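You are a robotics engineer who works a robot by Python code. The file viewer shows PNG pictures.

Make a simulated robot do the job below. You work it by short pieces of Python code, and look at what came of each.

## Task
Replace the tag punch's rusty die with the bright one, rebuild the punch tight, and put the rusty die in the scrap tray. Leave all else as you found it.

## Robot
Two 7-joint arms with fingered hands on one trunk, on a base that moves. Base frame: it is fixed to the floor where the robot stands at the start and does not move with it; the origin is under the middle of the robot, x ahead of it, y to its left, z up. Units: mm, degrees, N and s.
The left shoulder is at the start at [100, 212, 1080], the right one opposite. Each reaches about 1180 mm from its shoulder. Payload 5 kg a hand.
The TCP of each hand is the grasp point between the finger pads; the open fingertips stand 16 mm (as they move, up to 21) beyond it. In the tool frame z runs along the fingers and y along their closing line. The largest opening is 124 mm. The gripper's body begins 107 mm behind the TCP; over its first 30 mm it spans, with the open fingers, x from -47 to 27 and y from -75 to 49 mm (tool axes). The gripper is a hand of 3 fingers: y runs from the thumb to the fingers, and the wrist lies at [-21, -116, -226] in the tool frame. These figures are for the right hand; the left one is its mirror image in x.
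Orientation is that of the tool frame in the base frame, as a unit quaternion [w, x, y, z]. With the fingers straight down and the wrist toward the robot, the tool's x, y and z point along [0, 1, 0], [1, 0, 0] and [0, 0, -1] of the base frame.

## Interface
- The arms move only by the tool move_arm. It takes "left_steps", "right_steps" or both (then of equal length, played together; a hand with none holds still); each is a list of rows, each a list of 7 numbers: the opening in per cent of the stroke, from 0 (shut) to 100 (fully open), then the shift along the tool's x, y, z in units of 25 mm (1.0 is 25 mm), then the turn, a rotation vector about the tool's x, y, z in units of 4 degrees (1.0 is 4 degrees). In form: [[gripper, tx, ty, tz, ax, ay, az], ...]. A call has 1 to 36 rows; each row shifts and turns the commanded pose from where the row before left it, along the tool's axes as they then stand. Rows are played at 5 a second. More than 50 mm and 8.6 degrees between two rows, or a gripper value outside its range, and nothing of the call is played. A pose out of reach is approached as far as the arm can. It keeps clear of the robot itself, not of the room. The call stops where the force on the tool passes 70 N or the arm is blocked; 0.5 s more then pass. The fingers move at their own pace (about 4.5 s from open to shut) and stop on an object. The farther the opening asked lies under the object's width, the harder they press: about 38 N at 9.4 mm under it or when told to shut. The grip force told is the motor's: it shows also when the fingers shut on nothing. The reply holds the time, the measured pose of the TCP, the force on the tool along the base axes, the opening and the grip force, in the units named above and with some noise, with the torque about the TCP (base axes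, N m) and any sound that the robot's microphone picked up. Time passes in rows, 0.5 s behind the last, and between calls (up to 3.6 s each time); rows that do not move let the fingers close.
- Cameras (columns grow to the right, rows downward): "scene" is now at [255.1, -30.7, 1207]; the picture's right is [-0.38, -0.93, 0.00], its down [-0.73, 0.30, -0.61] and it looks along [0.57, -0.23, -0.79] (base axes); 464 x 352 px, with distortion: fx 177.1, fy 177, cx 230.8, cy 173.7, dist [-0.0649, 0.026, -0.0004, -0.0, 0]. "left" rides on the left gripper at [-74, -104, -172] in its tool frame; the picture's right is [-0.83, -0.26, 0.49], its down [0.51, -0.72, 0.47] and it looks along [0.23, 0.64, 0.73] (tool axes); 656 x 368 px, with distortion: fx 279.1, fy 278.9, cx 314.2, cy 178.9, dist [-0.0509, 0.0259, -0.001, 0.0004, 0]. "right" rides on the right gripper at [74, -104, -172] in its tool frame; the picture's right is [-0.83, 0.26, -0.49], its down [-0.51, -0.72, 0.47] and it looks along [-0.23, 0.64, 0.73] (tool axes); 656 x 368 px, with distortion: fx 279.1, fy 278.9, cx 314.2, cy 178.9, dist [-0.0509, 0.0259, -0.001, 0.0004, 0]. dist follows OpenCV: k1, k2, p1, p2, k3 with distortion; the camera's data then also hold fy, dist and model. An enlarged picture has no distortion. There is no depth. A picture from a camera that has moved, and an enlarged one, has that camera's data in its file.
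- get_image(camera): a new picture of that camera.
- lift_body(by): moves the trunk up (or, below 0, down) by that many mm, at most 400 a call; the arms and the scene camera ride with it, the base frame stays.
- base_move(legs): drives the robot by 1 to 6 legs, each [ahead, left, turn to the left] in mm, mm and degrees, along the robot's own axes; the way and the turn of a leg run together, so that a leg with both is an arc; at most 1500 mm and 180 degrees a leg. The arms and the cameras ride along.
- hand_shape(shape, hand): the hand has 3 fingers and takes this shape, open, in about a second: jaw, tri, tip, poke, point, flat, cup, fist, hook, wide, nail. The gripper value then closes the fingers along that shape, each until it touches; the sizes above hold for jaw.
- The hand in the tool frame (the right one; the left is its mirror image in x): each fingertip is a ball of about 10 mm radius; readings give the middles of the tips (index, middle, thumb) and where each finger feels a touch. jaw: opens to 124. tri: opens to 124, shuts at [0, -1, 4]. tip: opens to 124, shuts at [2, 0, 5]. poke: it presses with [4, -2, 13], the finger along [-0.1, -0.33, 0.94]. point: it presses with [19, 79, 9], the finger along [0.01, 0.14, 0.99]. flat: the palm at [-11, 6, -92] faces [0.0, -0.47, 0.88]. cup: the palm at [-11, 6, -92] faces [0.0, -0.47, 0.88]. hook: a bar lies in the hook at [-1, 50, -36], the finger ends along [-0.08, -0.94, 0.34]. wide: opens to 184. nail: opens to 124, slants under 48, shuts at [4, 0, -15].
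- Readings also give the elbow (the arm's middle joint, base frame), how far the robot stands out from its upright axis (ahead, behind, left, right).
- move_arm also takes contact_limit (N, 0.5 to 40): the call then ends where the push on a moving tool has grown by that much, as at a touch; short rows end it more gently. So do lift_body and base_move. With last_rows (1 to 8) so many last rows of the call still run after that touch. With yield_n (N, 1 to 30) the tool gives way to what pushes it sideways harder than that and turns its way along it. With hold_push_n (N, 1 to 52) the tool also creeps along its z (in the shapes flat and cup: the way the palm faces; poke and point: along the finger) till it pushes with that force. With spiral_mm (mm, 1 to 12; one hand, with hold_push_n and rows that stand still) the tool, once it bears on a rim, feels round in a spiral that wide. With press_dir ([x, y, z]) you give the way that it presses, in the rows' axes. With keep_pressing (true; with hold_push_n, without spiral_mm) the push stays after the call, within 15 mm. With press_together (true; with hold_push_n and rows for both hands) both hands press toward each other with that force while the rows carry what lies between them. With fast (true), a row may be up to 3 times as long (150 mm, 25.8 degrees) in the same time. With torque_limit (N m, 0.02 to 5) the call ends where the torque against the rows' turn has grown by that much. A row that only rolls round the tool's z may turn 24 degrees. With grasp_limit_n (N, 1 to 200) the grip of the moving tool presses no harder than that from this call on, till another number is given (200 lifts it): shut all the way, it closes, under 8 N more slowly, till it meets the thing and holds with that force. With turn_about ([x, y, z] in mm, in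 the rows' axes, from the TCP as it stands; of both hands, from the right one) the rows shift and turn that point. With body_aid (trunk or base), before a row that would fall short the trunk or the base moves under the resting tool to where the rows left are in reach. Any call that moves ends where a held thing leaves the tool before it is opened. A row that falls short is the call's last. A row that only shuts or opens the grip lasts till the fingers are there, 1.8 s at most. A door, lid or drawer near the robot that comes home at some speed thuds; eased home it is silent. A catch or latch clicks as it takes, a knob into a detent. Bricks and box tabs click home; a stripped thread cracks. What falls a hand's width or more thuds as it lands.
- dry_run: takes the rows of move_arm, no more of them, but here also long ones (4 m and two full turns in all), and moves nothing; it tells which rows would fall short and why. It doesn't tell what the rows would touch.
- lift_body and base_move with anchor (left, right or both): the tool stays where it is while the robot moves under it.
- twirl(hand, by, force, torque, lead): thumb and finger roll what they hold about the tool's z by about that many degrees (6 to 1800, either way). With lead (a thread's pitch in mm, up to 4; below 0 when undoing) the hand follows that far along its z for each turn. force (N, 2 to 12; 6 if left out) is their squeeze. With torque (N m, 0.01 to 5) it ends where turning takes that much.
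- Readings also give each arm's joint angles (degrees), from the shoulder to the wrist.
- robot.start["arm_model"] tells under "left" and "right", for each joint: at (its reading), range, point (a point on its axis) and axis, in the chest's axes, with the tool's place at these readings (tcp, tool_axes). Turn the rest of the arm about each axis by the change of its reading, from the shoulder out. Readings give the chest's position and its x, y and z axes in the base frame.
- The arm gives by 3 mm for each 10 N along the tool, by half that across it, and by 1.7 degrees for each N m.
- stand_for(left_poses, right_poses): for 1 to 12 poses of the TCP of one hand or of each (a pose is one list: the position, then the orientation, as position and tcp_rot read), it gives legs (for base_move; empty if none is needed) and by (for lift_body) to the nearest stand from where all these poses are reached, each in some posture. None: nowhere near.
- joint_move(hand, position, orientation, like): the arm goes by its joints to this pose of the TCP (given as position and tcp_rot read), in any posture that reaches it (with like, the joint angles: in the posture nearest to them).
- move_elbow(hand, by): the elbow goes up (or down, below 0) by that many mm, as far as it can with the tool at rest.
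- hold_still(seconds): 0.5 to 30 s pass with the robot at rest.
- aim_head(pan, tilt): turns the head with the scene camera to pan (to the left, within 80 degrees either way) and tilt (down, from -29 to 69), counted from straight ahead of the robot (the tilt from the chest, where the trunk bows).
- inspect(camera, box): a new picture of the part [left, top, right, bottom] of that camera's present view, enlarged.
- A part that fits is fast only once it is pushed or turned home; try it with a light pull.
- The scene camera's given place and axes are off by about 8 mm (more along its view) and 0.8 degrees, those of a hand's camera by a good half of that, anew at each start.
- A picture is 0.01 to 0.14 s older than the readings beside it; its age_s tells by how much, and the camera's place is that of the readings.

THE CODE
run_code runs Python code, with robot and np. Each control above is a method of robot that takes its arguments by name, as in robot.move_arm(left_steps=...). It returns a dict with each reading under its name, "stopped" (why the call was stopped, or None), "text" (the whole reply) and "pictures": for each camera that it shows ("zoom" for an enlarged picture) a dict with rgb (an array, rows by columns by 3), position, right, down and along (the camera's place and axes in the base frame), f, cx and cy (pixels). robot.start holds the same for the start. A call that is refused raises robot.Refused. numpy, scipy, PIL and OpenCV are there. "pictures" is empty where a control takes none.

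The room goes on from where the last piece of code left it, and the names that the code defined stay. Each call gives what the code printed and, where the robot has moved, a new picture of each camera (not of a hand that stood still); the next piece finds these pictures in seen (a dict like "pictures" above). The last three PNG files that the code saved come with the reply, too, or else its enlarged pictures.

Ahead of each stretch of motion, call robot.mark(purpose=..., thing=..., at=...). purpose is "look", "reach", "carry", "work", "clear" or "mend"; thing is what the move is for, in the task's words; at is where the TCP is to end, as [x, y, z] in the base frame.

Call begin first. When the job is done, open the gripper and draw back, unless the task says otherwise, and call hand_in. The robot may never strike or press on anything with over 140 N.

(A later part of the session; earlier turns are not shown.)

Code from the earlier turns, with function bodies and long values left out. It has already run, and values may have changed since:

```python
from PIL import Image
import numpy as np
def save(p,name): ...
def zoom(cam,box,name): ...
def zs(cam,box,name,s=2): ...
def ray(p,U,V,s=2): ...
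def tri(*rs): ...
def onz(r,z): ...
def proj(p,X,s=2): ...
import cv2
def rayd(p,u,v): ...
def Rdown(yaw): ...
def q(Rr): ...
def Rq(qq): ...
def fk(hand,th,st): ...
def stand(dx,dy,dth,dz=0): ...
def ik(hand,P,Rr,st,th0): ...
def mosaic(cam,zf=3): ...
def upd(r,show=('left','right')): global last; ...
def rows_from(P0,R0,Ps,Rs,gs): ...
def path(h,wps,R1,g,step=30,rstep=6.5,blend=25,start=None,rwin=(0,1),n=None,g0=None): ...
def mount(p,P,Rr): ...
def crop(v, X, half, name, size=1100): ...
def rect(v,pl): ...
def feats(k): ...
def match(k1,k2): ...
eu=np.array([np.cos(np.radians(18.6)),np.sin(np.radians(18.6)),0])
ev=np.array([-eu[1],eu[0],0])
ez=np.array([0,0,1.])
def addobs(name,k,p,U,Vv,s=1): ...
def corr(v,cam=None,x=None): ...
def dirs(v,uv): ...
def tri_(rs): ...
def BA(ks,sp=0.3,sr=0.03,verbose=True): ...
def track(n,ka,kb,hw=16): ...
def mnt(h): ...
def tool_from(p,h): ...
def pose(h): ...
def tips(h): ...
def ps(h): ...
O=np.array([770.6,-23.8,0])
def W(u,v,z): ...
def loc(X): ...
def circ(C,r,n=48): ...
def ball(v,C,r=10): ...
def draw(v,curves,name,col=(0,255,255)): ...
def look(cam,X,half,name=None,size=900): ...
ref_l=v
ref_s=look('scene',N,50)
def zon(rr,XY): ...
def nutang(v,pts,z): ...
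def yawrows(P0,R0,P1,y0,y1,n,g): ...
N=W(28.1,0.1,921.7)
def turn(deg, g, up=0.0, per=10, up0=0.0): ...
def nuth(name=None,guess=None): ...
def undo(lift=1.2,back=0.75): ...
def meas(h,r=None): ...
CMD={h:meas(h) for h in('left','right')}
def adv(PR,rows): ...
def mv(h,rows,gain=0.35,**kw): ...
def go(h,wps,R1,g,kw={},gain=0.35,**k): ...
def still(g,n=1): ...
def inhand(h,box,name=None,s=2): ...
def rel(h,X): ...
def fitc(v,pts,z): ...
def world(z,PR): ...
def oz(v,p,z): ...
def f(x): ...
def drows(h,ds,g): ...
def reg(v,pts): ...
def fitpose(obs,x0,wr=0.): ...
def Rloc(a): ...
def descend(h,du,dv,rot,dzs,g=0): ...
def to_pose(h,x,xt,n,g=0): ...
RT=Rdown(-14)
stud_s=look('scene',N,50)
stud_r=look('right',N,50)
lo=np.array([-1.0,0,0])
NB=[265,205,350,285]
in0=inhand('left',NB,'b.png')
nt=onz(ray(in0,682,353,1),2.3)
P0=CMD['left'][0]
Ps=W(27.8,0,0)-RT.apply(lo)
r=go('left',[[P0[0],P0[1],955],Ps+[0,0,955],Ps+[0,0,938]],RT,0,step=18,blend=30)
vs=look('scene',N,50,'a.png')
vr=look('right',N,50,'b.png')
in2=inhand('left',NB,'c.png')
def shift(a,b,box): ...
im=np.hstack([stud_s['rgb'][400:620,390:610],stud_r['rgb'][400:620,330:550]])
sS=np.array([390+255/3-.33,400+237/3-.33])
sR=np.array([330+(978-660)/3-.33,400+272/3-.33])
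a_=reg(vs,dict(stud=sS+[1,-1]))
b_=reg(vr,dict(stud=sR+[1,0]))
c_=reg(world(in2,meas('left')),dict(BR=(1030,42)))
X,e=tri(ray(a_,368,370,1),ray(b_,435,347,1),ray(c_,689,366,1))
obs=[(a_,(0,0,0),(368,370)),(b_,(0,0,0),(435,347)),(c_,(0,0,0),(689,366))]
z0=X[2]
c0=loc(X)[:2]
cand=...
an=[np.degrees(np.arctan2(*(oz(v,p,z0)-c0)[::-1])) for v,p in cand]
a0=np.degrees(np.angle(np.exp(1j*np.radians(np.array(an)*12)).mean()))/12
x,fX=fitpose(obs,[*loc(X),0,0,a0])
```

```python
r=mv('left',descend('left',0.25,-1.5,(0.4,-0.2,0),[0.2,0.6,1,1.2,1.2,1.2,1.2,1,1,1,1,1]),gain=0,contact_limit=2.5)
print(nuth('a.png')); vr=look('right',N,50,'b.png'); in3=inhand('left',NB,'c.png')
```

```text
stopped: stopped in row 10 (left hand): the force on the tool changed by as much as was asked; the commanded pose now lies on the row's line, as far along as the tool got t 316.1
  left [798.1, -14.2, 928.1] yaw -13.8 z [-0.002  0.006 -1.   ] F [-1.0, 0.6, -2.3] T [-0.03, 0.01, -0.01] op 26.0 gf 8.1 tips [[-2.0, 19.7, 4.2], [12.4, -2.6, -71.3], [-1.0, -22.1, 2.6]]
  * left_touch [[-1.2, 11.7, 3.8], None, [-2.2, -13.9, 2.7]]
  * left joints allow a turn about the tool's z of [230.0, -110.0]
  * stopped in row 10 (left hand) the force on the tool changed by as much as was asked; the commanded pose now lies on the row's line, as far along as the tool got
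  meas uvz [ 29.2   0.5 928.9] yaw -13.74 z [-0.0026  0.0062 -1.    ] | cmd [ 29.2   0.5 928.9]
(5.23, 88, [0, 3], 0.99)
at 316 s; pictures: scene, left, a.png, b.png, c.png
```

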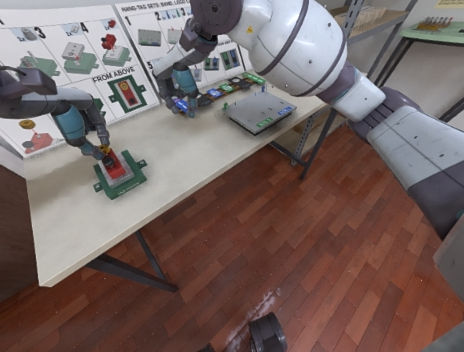

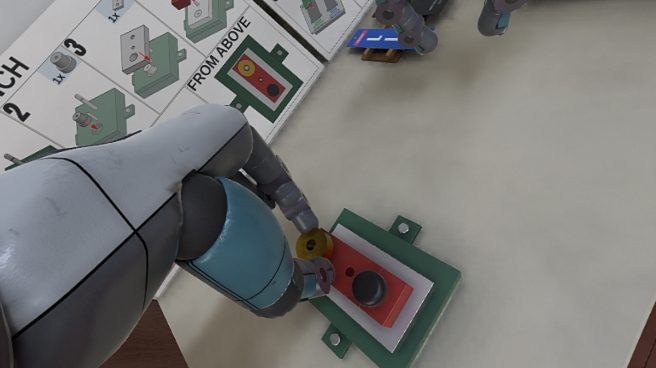

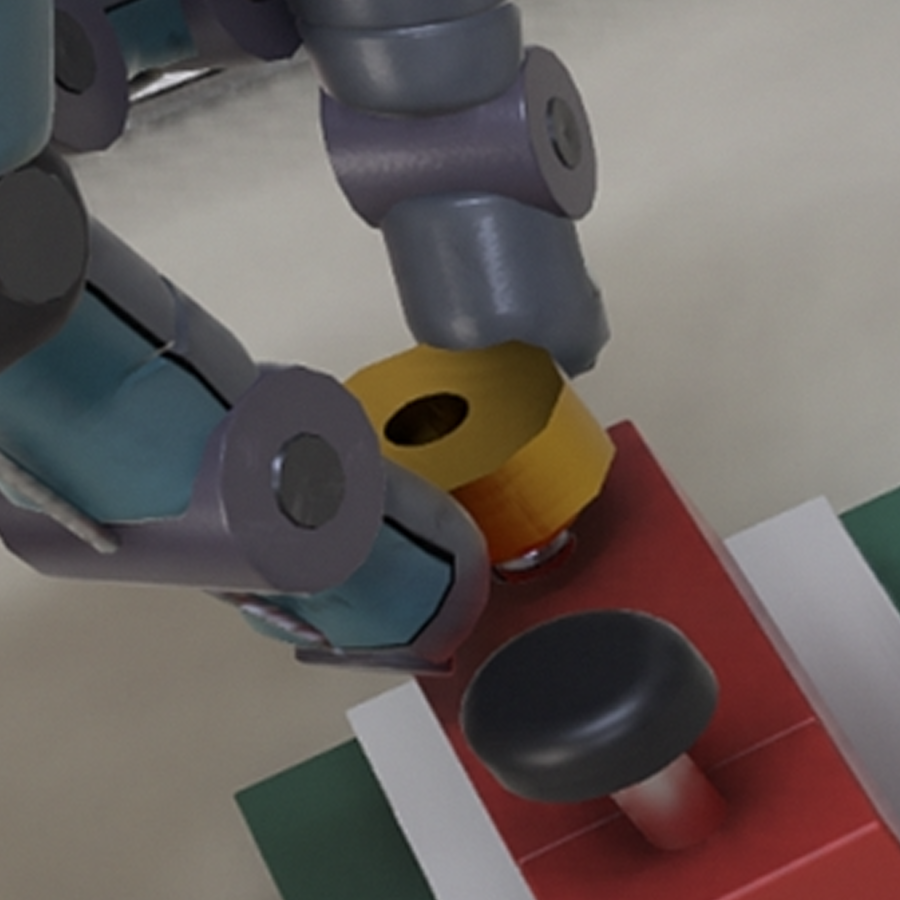

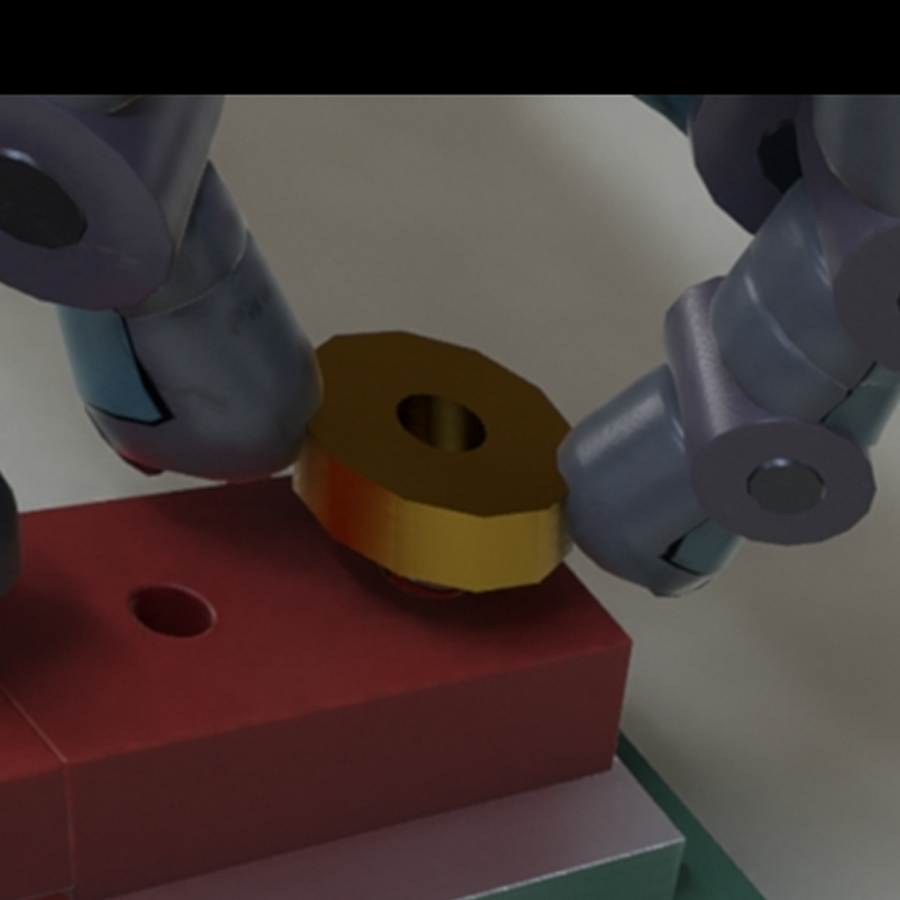

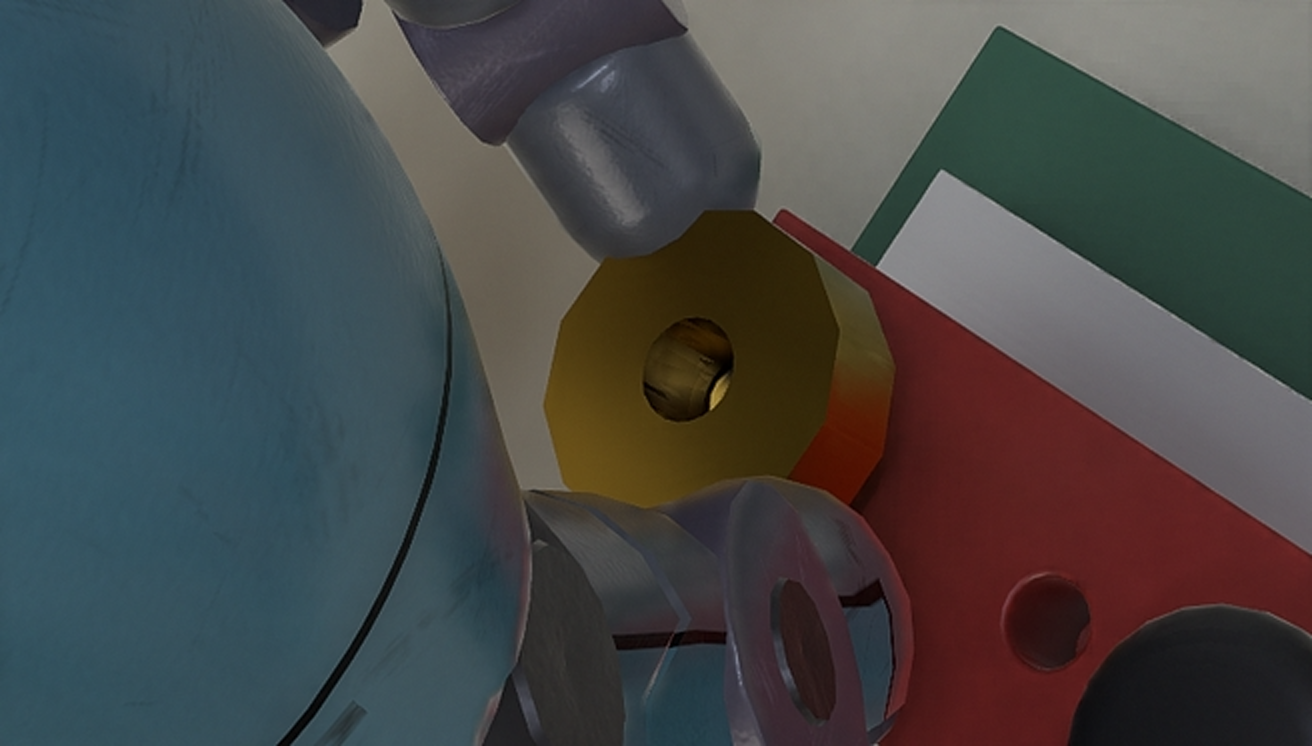

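```python
robot.mark(purpose='work',thing='nut of the tag punch',at=W(28,0,924).tolist())
P0,R0=CMD['left']; pc=np.array([-1.4,-0.5,0]); C0=P0+R0.apply(pc); n=15
w=np.minimum(1,np.minimum(np.arange(1,n+1),np.arange(n,0,-1))/2); t=np.cumsum(w)/w.sum()
Rs=[Rdown(-13.8-112*k) for k in t]; Ps=[C0-Rr.apply(pc)-ez*(0.9+0.5*k) for Rr,k in zip(Rs,t)]
r=mv('left',rows_from(P0,R0,Ps,Rs,[0]*n),gain=0.3,torque_limit=0.25)
vs=look('scene',N,50,'a.png'); vr=look('right',N,50,'b.png'); in3=inhand('left',NB,'c.png')
```

```text
stopped: None t 319.4
  left [797.6, -17.4, 929.2] yaw -125.9 z [ 0.006 -0.006 -1.   ] F [-1.7, 3.0, 2.3] T [-0.02, 0.04, 0.03] op 23.9 gf 8.0 tips [[-2.2, 18.9, 5.8], [12.4, -2.6, -71.3], [-1.4, -23.2, 2.6]]
  * left_touch [[-1.1, 12.2, 5.3], None, [-1.4, -13.5, 3.0]]
  * left joints allow a turn about the tool's z of [120.0, -220.0]
  meas uvz [ 27.8  -2.5 929. ] yaw -125.81 z [ 0.0047 -0.0069 -1.    ] | cmd [ 28.3  -2.  927.9]
at 319 s; pictures: scene, left, a.png, b.png, c.png
```

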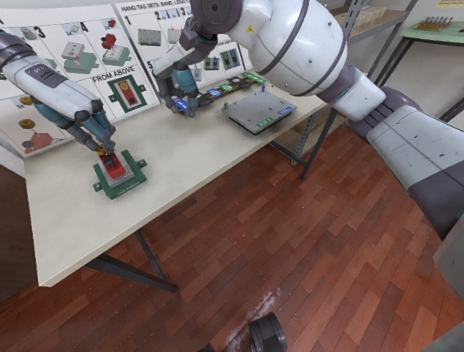

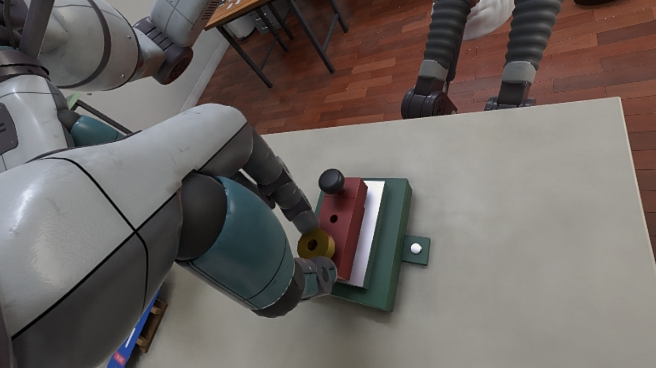

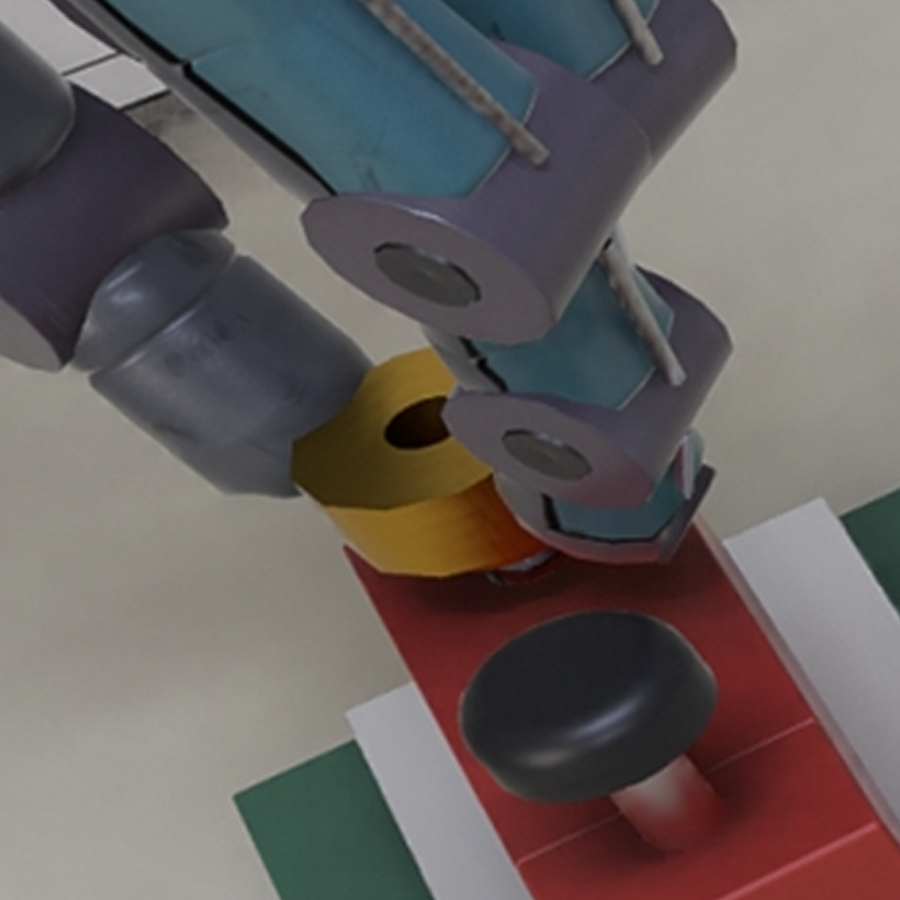

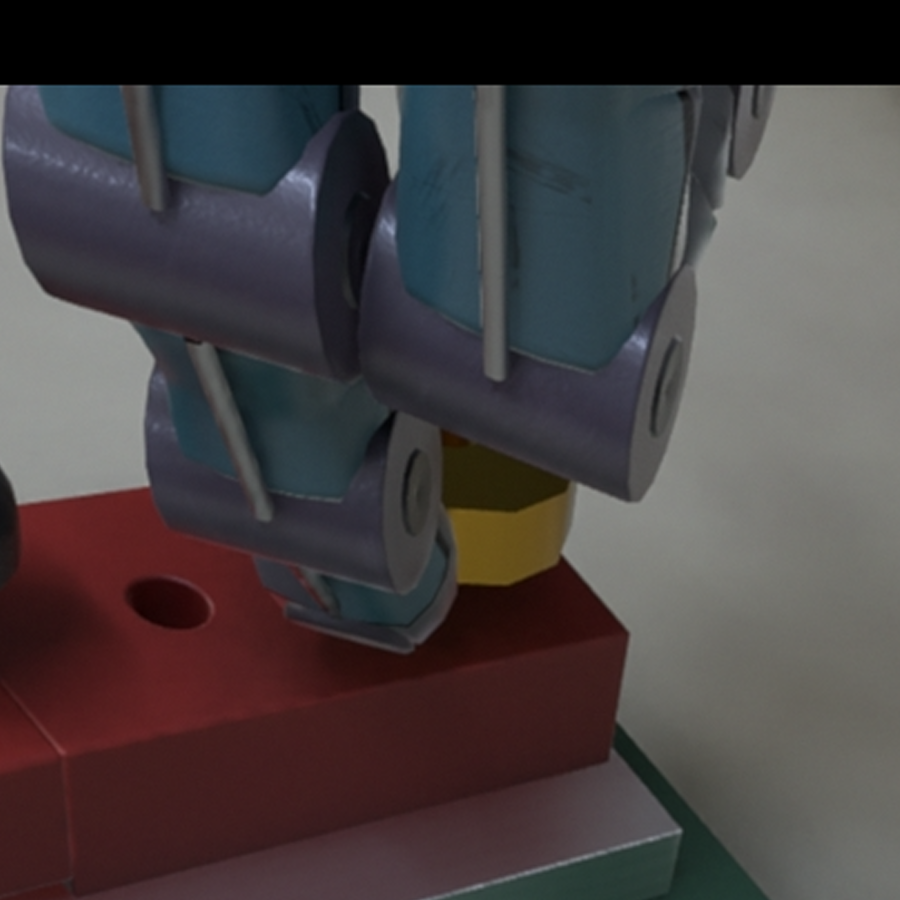

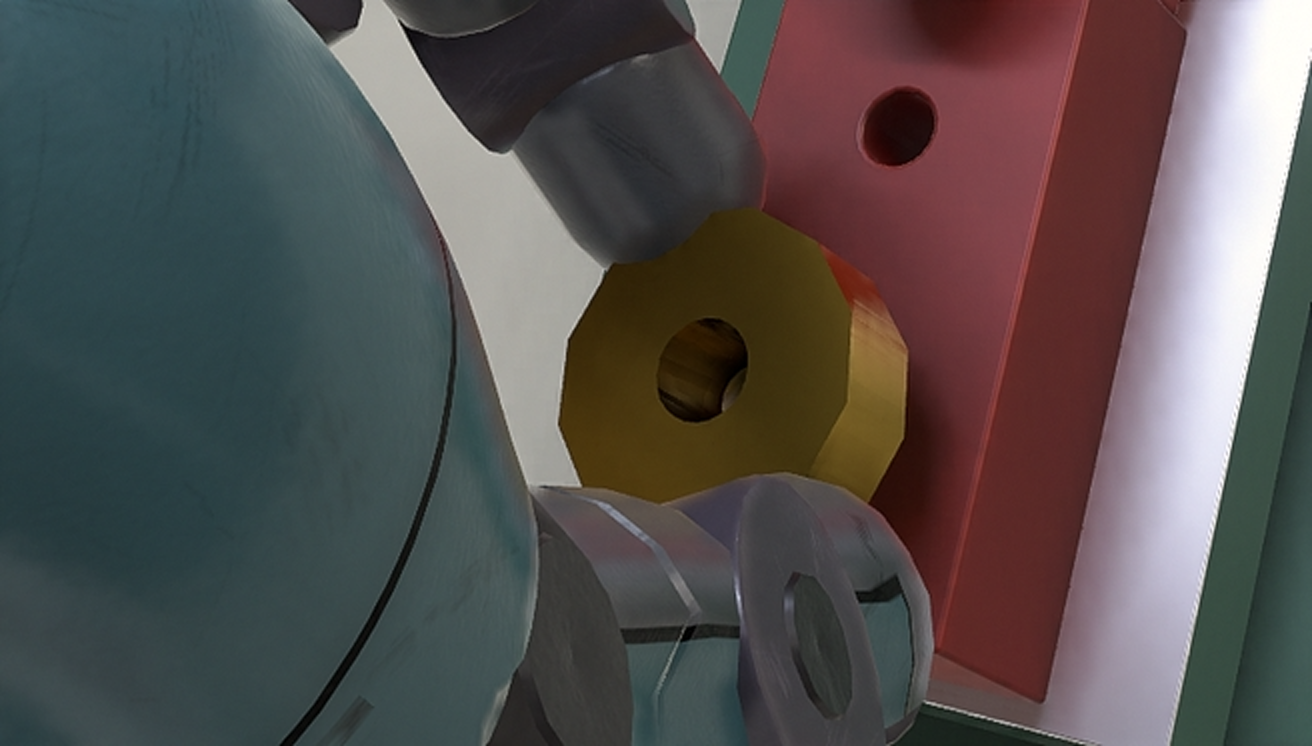

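```python
def back(dz=0.,d=(0,0),deg=113,lim=8):
    rows=drows('left',[(d[0],d[1],0)],29) if any(d) else []
    rows+=still(29)+turn(deg,29,dz,per=13)+still(0)
    return mv('left',rows,gain=0.2,grasp_limit_n=lim)
def fwd(deg=113,dz=-0.5,tl=0.15): return mv('left',turn(-deg,0,dz,per=11),gain=0.2,torque_limit=tl)
HH=[5.23]
for i in range(3):
    r=back(-1.2 if i==0 else 0.3,(-0.3,2.0) if i==0 else (0,0)); h=nuth('a.png'); print('HEIGHT',h); HH.append(h[0])
    if r['stopped']: break
    r=fwd()
    if r['stopped']: break
in3=inhand('left',NB,'c.png')
```

```text
stopped: None t 323.6
  left [797.2, -16.2, 928.2] yaw -13.1 z [ 0.     0.003 -1.   ] F [-0.2, -0.8, -0.1] T [0.02, 0.01, -0.01] op 23.9 gf 7.4 tips [[-2.4, 20.7, 5.2], [12.4, -4.6, -65.5], [0.0, -22.7, 2.0]]
  * left_touch [[1.1, 14.5, 4.4], None, [1.4, -14.3, 3.3]]
  * left joints allow a turn about the tool's z of [230.0, -120.0]
  meas uvz [ 27.5  -0.8 927.7] yaw -13.04 z [ 0.0006  0.0033 -1.    ] | cmd [ 27.9  -0.2 926.9]
HEIGHT (4.85, 64, [-1, 3], 0.99)
stopped: None t 326.4
  left [797.2, -15.0, 928.6] yaw -125.6 z [-0.002 -0.006 -1.   ] F [-3.3, 2.4, 0.1] T [-0.01, 0.02, 0.03] op 24.1 gf 8.2 tips [[-2.3, 19.9, 4.8], [11.8, -3.2, -71.6], [-0.9, -22.2, 3.2]]
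  * left_touch [[0.1, 13.0, 4.6], None, [-0.6, -14.2, 2.9]]
  * left joints allow a turn about the tool's z of [120.0, -220.0]
  meas uvz [ 28.5   0.  928.2] yaw -125.61 z [-0.0011 -0.0048 -1.    ] | cmd [ 28.   -0.1 926.8]
stopped: None t 331.9
  left [797.2, -16.0, 928.4] yaw -12.9 z [ 0.     0.003 -1.   ] F [0.4, -0.1, -1.0] T [0.0, -0.04, 0.01] op 22.4 gf 8.3 tips [[-2.3, 19.9, 4.8], [11.7, -5.2, -65.1], [-0.7, -22.3, 2.7]]
  * left_touch [[-2.5, 12.2, 4.7], None, [-0.4, -12.9, 2.8]]
  * left joints allow a turn about the tool's z of [230.0, -120.0]
  meas uvz [ 27.6  -0.6 927.8] yaw -12.93 z [ 0.0011  0.0031 -1.    ] | cmd [ 27.9  -0.2 927.2]
HEIGHT (4.28, 63, [-1, 1], 0.99)
stopped: None t 334.8
  left [796.8, -16.0, 928.4] yaw -126.0 z [ 0.001 -0.003 -1.   ] F [-2.9, 1.2, 0.1] T [0.01, 0.03, 0.04] op 21.6 gf 8.2 tips [[-2.3, 19.9, 4.8], [11.5, -2.3, -70.6], [-0.8, -21.7, 3.2]]
  * left_touch [[-3.0, 12.1, 5.5], None, [-0.2, -14.2, 2.7]]
  * left joints allow a turn about the tool's z of [120.0, -220.0]
  meas uvz [ 28.   -0.2 928.1] yaw -125.91 z [ 0.0027 -0.0033 -1.    ] | cmd [ 27.9  -0.2 927. ]
stopped: None t 339.9
  left [799.1, -16.4, 928.1] yaw -12.8 z [ 0.003  0.005 -1.   ] F [0.5, 0.7, -0.6] T [-0.03, -0.03, 0.03] op 20.1 gf 7.8 tips [[-2.9, 18.5, 6.4], [13.0, -4.8, -65.1], [-0.1, -24.0, 4.3]]
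  * left_touch [[-1.7, 11.8, 6.3], None, [0.6, -15.8, 4.1]]
  * left joints allow a turn about the tool's z of [230.0, -120.0]
  meas uvz [ 28.4  -2.  928.5] yaw -12.81 z [ 0.0032  0.0056 -1.    ] | cmd [ 28.   -0.6 927.6]
HEIGHT (4.0, 64, [0, 2], 0.99)
stopped: None t 342.7
  left [797.1, -16.4, 928.4] yaw -125.9 z [-0.003 -0.003 -1.   ] F [-2.5, 0.6, -0.1] T [-0.02, 0.01, -0.02] op 21.3 gf 8.0 tips [[-2.1, 18.8, 4.7], [13.9, -3.3, -71.2], [-1.0, -23.7, 4.5]]
  * left_touch [[-1.6, 12.0, 4.8], None, [-3.5, -14.3, 3.8]]
  * left joints allow a turn about the tool's z of [120.0, -220.0]
  meas uvz [ 28.3  -1.4 928.2] yaw -125.85 z [-0.0021 -0.0038 -1.    ] | cmd [ 28.1  -0.7 927.3]
at 343 s; pictures: scene, a.png, c.png
```

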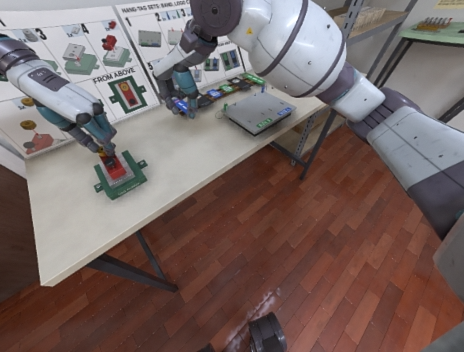

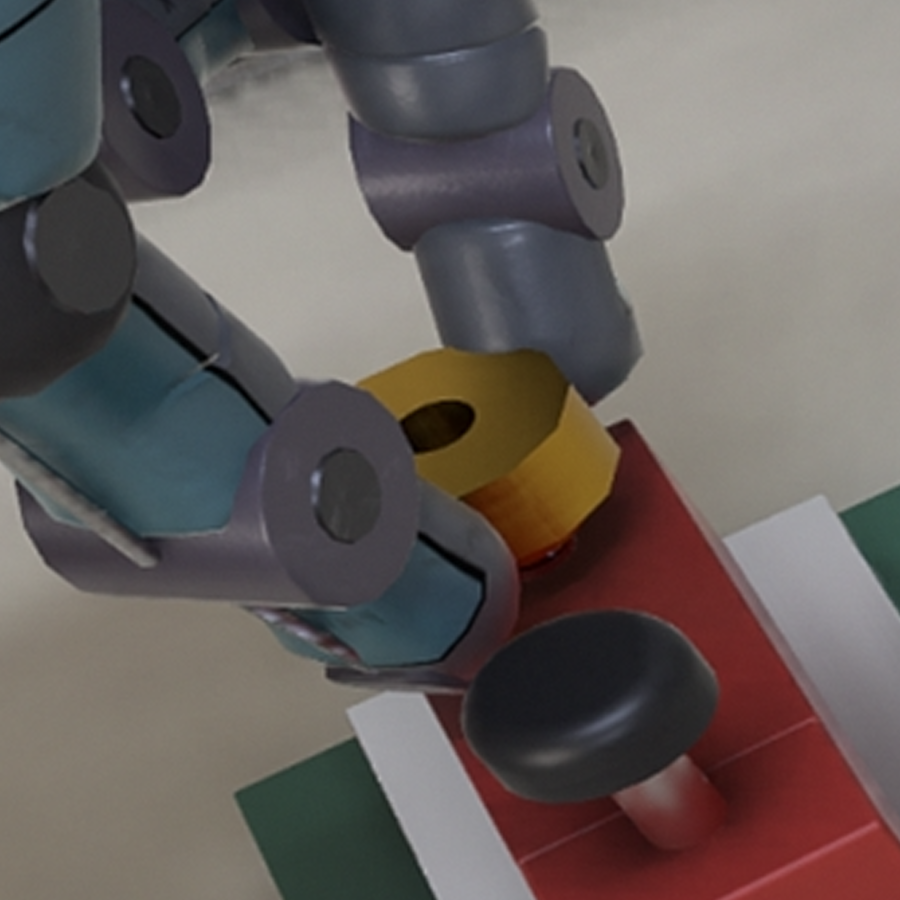

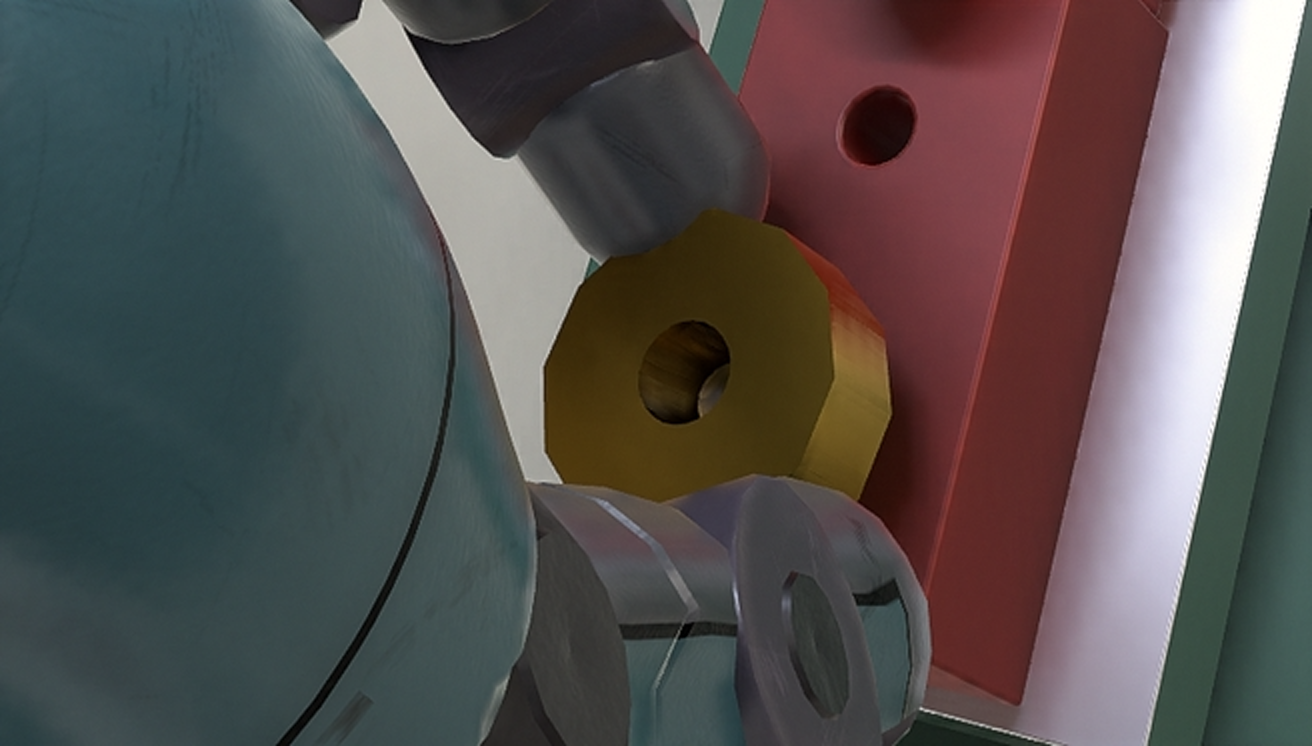

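```python
import io,contextlib
def brief(r):
    Pm,Rm=meas('left',r); M=Rm.as_matrix()
    print('  ',r['stopped'],loc(Pm).round(1),'yaw %.1f'%np.degrees(np.arctan2(M[1,1],M[0,1])),'F',r['left_force'],'T',r['left_ft_torque'],'op',r['left_opening'],'gf',r['left_grasp_force'],[ (k,v) for k,v in r.items() if 'sound' in k or 'hear' in k])
def quiet(f,*a,**k):
    with contextlib.redirect_stdout(io.StringIO()): r=f(*a,**k)
    brief(r); return r
for i in range(11):
    m=(loc(meas('left')[0])+loc(CMD['left'][0]))/2
    zt_=max(925.0,921.7+HH[-1]+0.2); d=np.array([27.7,0.3])-m[:2]
    r=quiet(back,float(np.clip(zt_-m[2],-2,1)),tuple(0.8*d) if np.linalg.norm(d)>1.0 else (0,0)); h=nuth('a.png'); print('HEIGHT',h); HH.append(h[0])
    if r['stopped'] or HH[-1]>HH[-3]-0.3: break
    r=quiet(fwd,dz=-0.4)
    if r['stopped'] or abs(r['left_ft_torque'][2])>0.1: break
in3=inhand('left',NB,'c.png'); vr=look('right',N,50,'b.png')
```

```text
None [ 27.5  -1.2 925.8] yaw -12.8 F [0.1, -0.1, -0.1] T [-0.01, 0.03, 0.0] op 23.2 gf 8.7 []
HEIGHT (3.58, 58, [-2, 2], 0.99)
   None [ 26.3  -0.3 925.6] yaw -125.7 F [-0.7, 0.3, 0.1] T [0.02, 0.05, 0.03] op 23.3 gf 8.3 []
   None [ 27.1  -0.9 925.1] yaw -12.8 F [2.8, -0.3, 0.6] T [-0.03, -0.03, 0.01] op 21.1 gf 8.5 []
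HEIGHT (3.25, 56, [0, 2], 0.99)
   None [ 26.7  -1.  924.7] yaw -125.8 F [1.7, -0.5, -0.9] T [-0.01, 0.02, 0.02] op 21.1 gf 7.7 []
   None [ 27.6   0.6 924.8] yaw -12.5 F [-0.1, 0.4, 0.3] T [-0.03, -0.03, 0.01] op 25.1 gf 8.1 []
HEIGHT (2.93, 76, [0, 3], 0.99)
   None [ 27.6   1.  925.3] yaw -125.7 F [0.5, -1.6, 0.3] T [-0.01, 0.0, 0.03] op 25.3 gf 3.7 []
   None [ 28.1   1.1 926.2] yaw -12.5 F [2.8, -0.7, -0.2] T [0.03, -0.07, 0.01] op 19.9 gf 8.2 []
HEIGHT (2.43, 71, [-1, 2], 0.99)
   None [ 28.6  -1.1 926.1] yaw -125.6 F [1.5, -3.2, -0.2] T [-0.07, -0.01, 0.04] op 18.8 gf 8.3 []
   None [ 28.3   2.4 925.4] yaw -12.6 F [0.9, 0.6, 0.2] T [0.03, -0.01, 0.04] op 23.8 gf 8.6 []
HEIGHT (2.03, 76, [-1, 2], 0.99)
   None [ 28.1   0.1 925.7] yaw -125.7 F [4.0, -2.0, 0.3] T [0.01, -0.02, 0.02] op 23.1 gf 7.8 []
   None [ 28.3   0.9 925.1] yaw -12.6 F [0.6, 0.1, -0.5] T [0.0, 0.0, -0.02] op 22.7 gf 8.4 []
HEIGHT (1.7, 70, [0, 2], 0.99)
   None [ 28.    0.2 925.1] yaw -125.3 F [2.1, -1.2, -0.2] T [-0.06, 0.05, 0.06] op 22.3 gf 7.7 []
   None [ 27.6   1.2 925.9] yaw -12.4 F [0.8, -0.5, -0.3] T [0.01, -0.02, 0.04] op 24.2 gf 7.8 []
HEIGHT (1.25, 75, [0, 2], 0.99)
   None [ 27.7   0.1 925.2] yaw -125.6 F [0.7, -2.2, 0.1] T [-0.02, 0.01, 0.0] op 23.2 gf 3.8 []
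   None [ 27.9   0.4 925.6] yaw -12.5 F [1.5, -0.2, 0.4] T [0.01, -0.03, 0.0] op 20.7 gf 7.7 []
HEIGHT (0.88, 72, [0, 2], 0.99)
   None [ 27.8  -0.6 925.2] yaw -125.6 F [0.8, -3.1, 0.7] T [-0.03, 0.02, 0.04] op 20.5 gf 7.9 []
   None [ 28.1   1.  925.3] yaw -12.3 F [1.4, -1.5, -0.4] T [0.0, -0.06, 0.01] op 24.2 gf 7.8 []
HEIGHT (0.53, 72, [-1, 2], 0.99)
   None [ 27.5   0.2 925.2] yaw -125.3 F [-0.4, -2.3, 0.2] T [-0.05, -0.02, 0.04] op 24.1 gf 3.2 []
   None [ 28.8   0.8 925.5] yaw -12.4 F [2.0, -0.6, 0.9] T [0.0, -0.07, -0.01] op 20.9 gf 7.9 []
HEIGHT (0.15, 63, [-1, 2], 0.99)
   None [ 26.1   1.9 925. ] yaw -125.1 F [-5.6, -0.8, 0.5] T [-0.01, 0.0, 0.1] op 22.4 gf 7.8 []
   None [ 29.3  -1.3 925.5] yaw -12.3 F [1.7, -0.8, 0.4] T [-0.02, 0.01, 0.03] op 22.5 gf 8.7 []
HEIGHT (-0.12, 57, [0, 2], 0.99)
   stopped in row 7 (left hand): the torque grew by the amount asked; the commanded pose is now the measured one [ 28.5  -0.3 927.1] yaw -71.7 F [1.3, -0.1, -0.3] T [0.02, -0.01, 0.16] op 22.7 gf 7.6 []
at 428 s; pictures: scene, left, a.png, c.png, b.png
```

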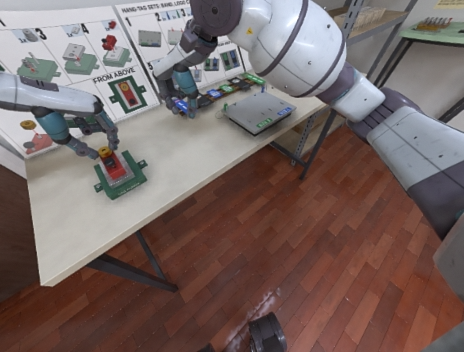

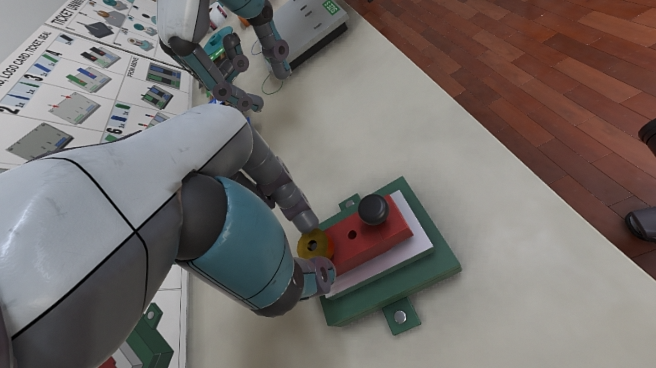

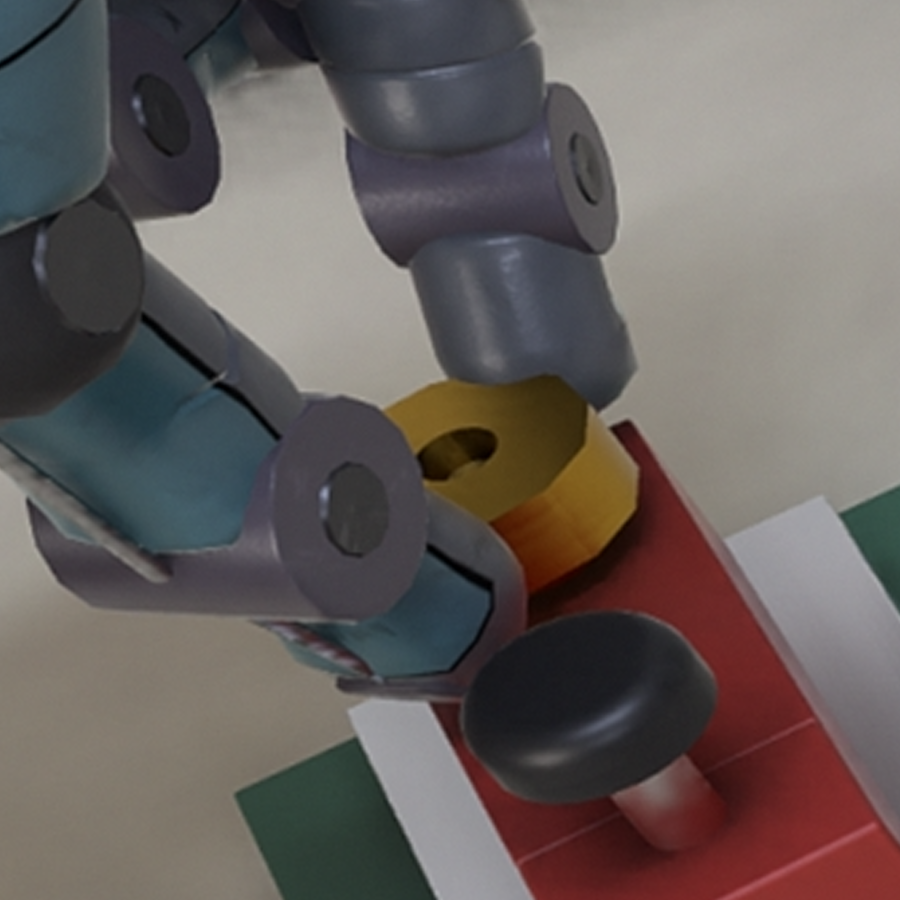

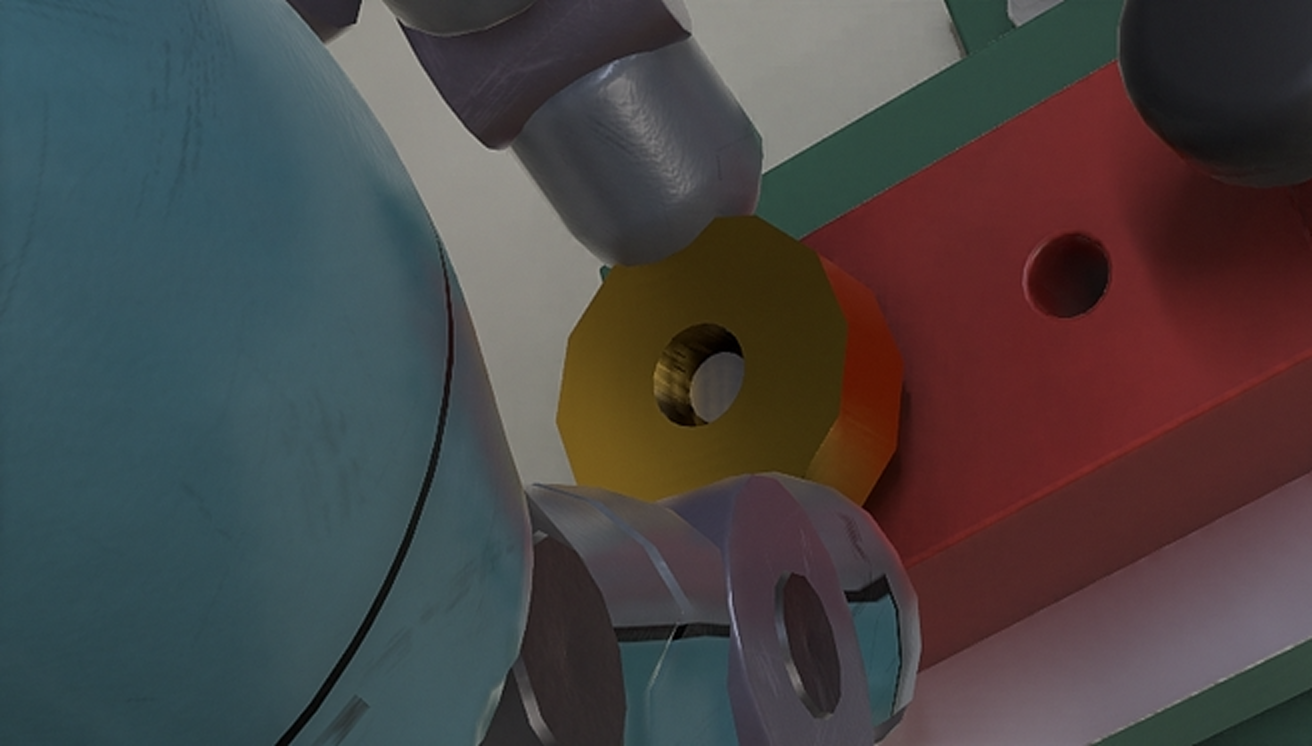

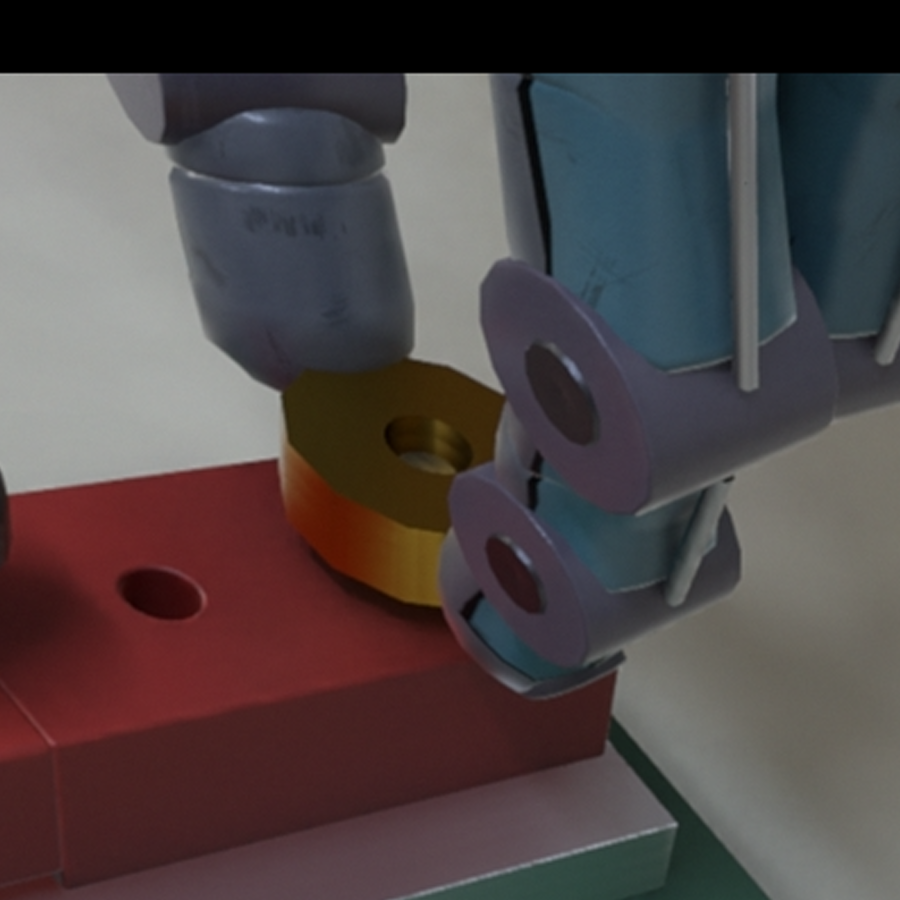

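```python
print([nuth('a.png') for _ in range(2)])
vl=look('left',N,45,'b.png')
def polyang(v,z=921.6):
    hsv=cv2.cvtColor(v['rgb'],cv2.COLOR_RGB2HSV); lab=cv2.GaussianBlur(cv2.cvtColor(v['rgb'],cv2.COLOR_RGB2LAB).astype(np.float32),(0,0),1.2)
    g=np.sqrt((cv2.Sobel(lab,cv2.CV_32F,1,0)**2+cv2.Sobel(lab,cv2.CV_32F,0,1)**2).sum(2)); g=cv2.GaussianBlur(np.minimum(g,40),(0,0),1.0)
    t=np.linspace(0,1,12,endpoint=False)
    def pts(x):
        a=np.radians(x[2]+30*np.arange(13)); Vx=np.c_[x[0]+x[3]*np.cos(a),x[1]+x[3]*np.sin(a)]
        Q=(Vx[:-1,None]*(1-t)[None,:,None]+Vx[1:,None]*t[None,:,None]).reshape(-1,2)
        return O+np.outer(Q[:,0],eu)+np.outer(Q[:,1],ev)+z*ez
    def sc(x):
        p=proj(v,pts(x),1).astype(np.float32); return -cv2.remap(g,p[:,:1].copy(),p[:,1:].copy(),cv2.INTER_LINEAR).mean()
    from scipy.optimize import differential_evolution
    s=differential_evolution(sc,[(25,31),(-3,3),(0,30),(13.7,14.3)],seed=0,tol=1e-4,popsize=30)
    return s.x.round(2),round(float(s.fun),1)
print(polyang(ref_l),polyang(vl))
Image.fromarray(np.hstack([ref_s['rgb'][300:700,250:700],look('scene',N,50)['rgb'][300:700,250:700]])).resize((1350,600)).save('c.png')
```

```text
[(-0.22, 81, [-1, 1], 1.0), (-0.22, 81, [-1, 1], 1.0)]
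(array([27.36, -0.13, 29.6 , 13.98]), -34.5) (array([28.03,  0.13, 19.25, 14.02]), -25.0)
at 428 s; pictures: a.png, b.png, c.png
```

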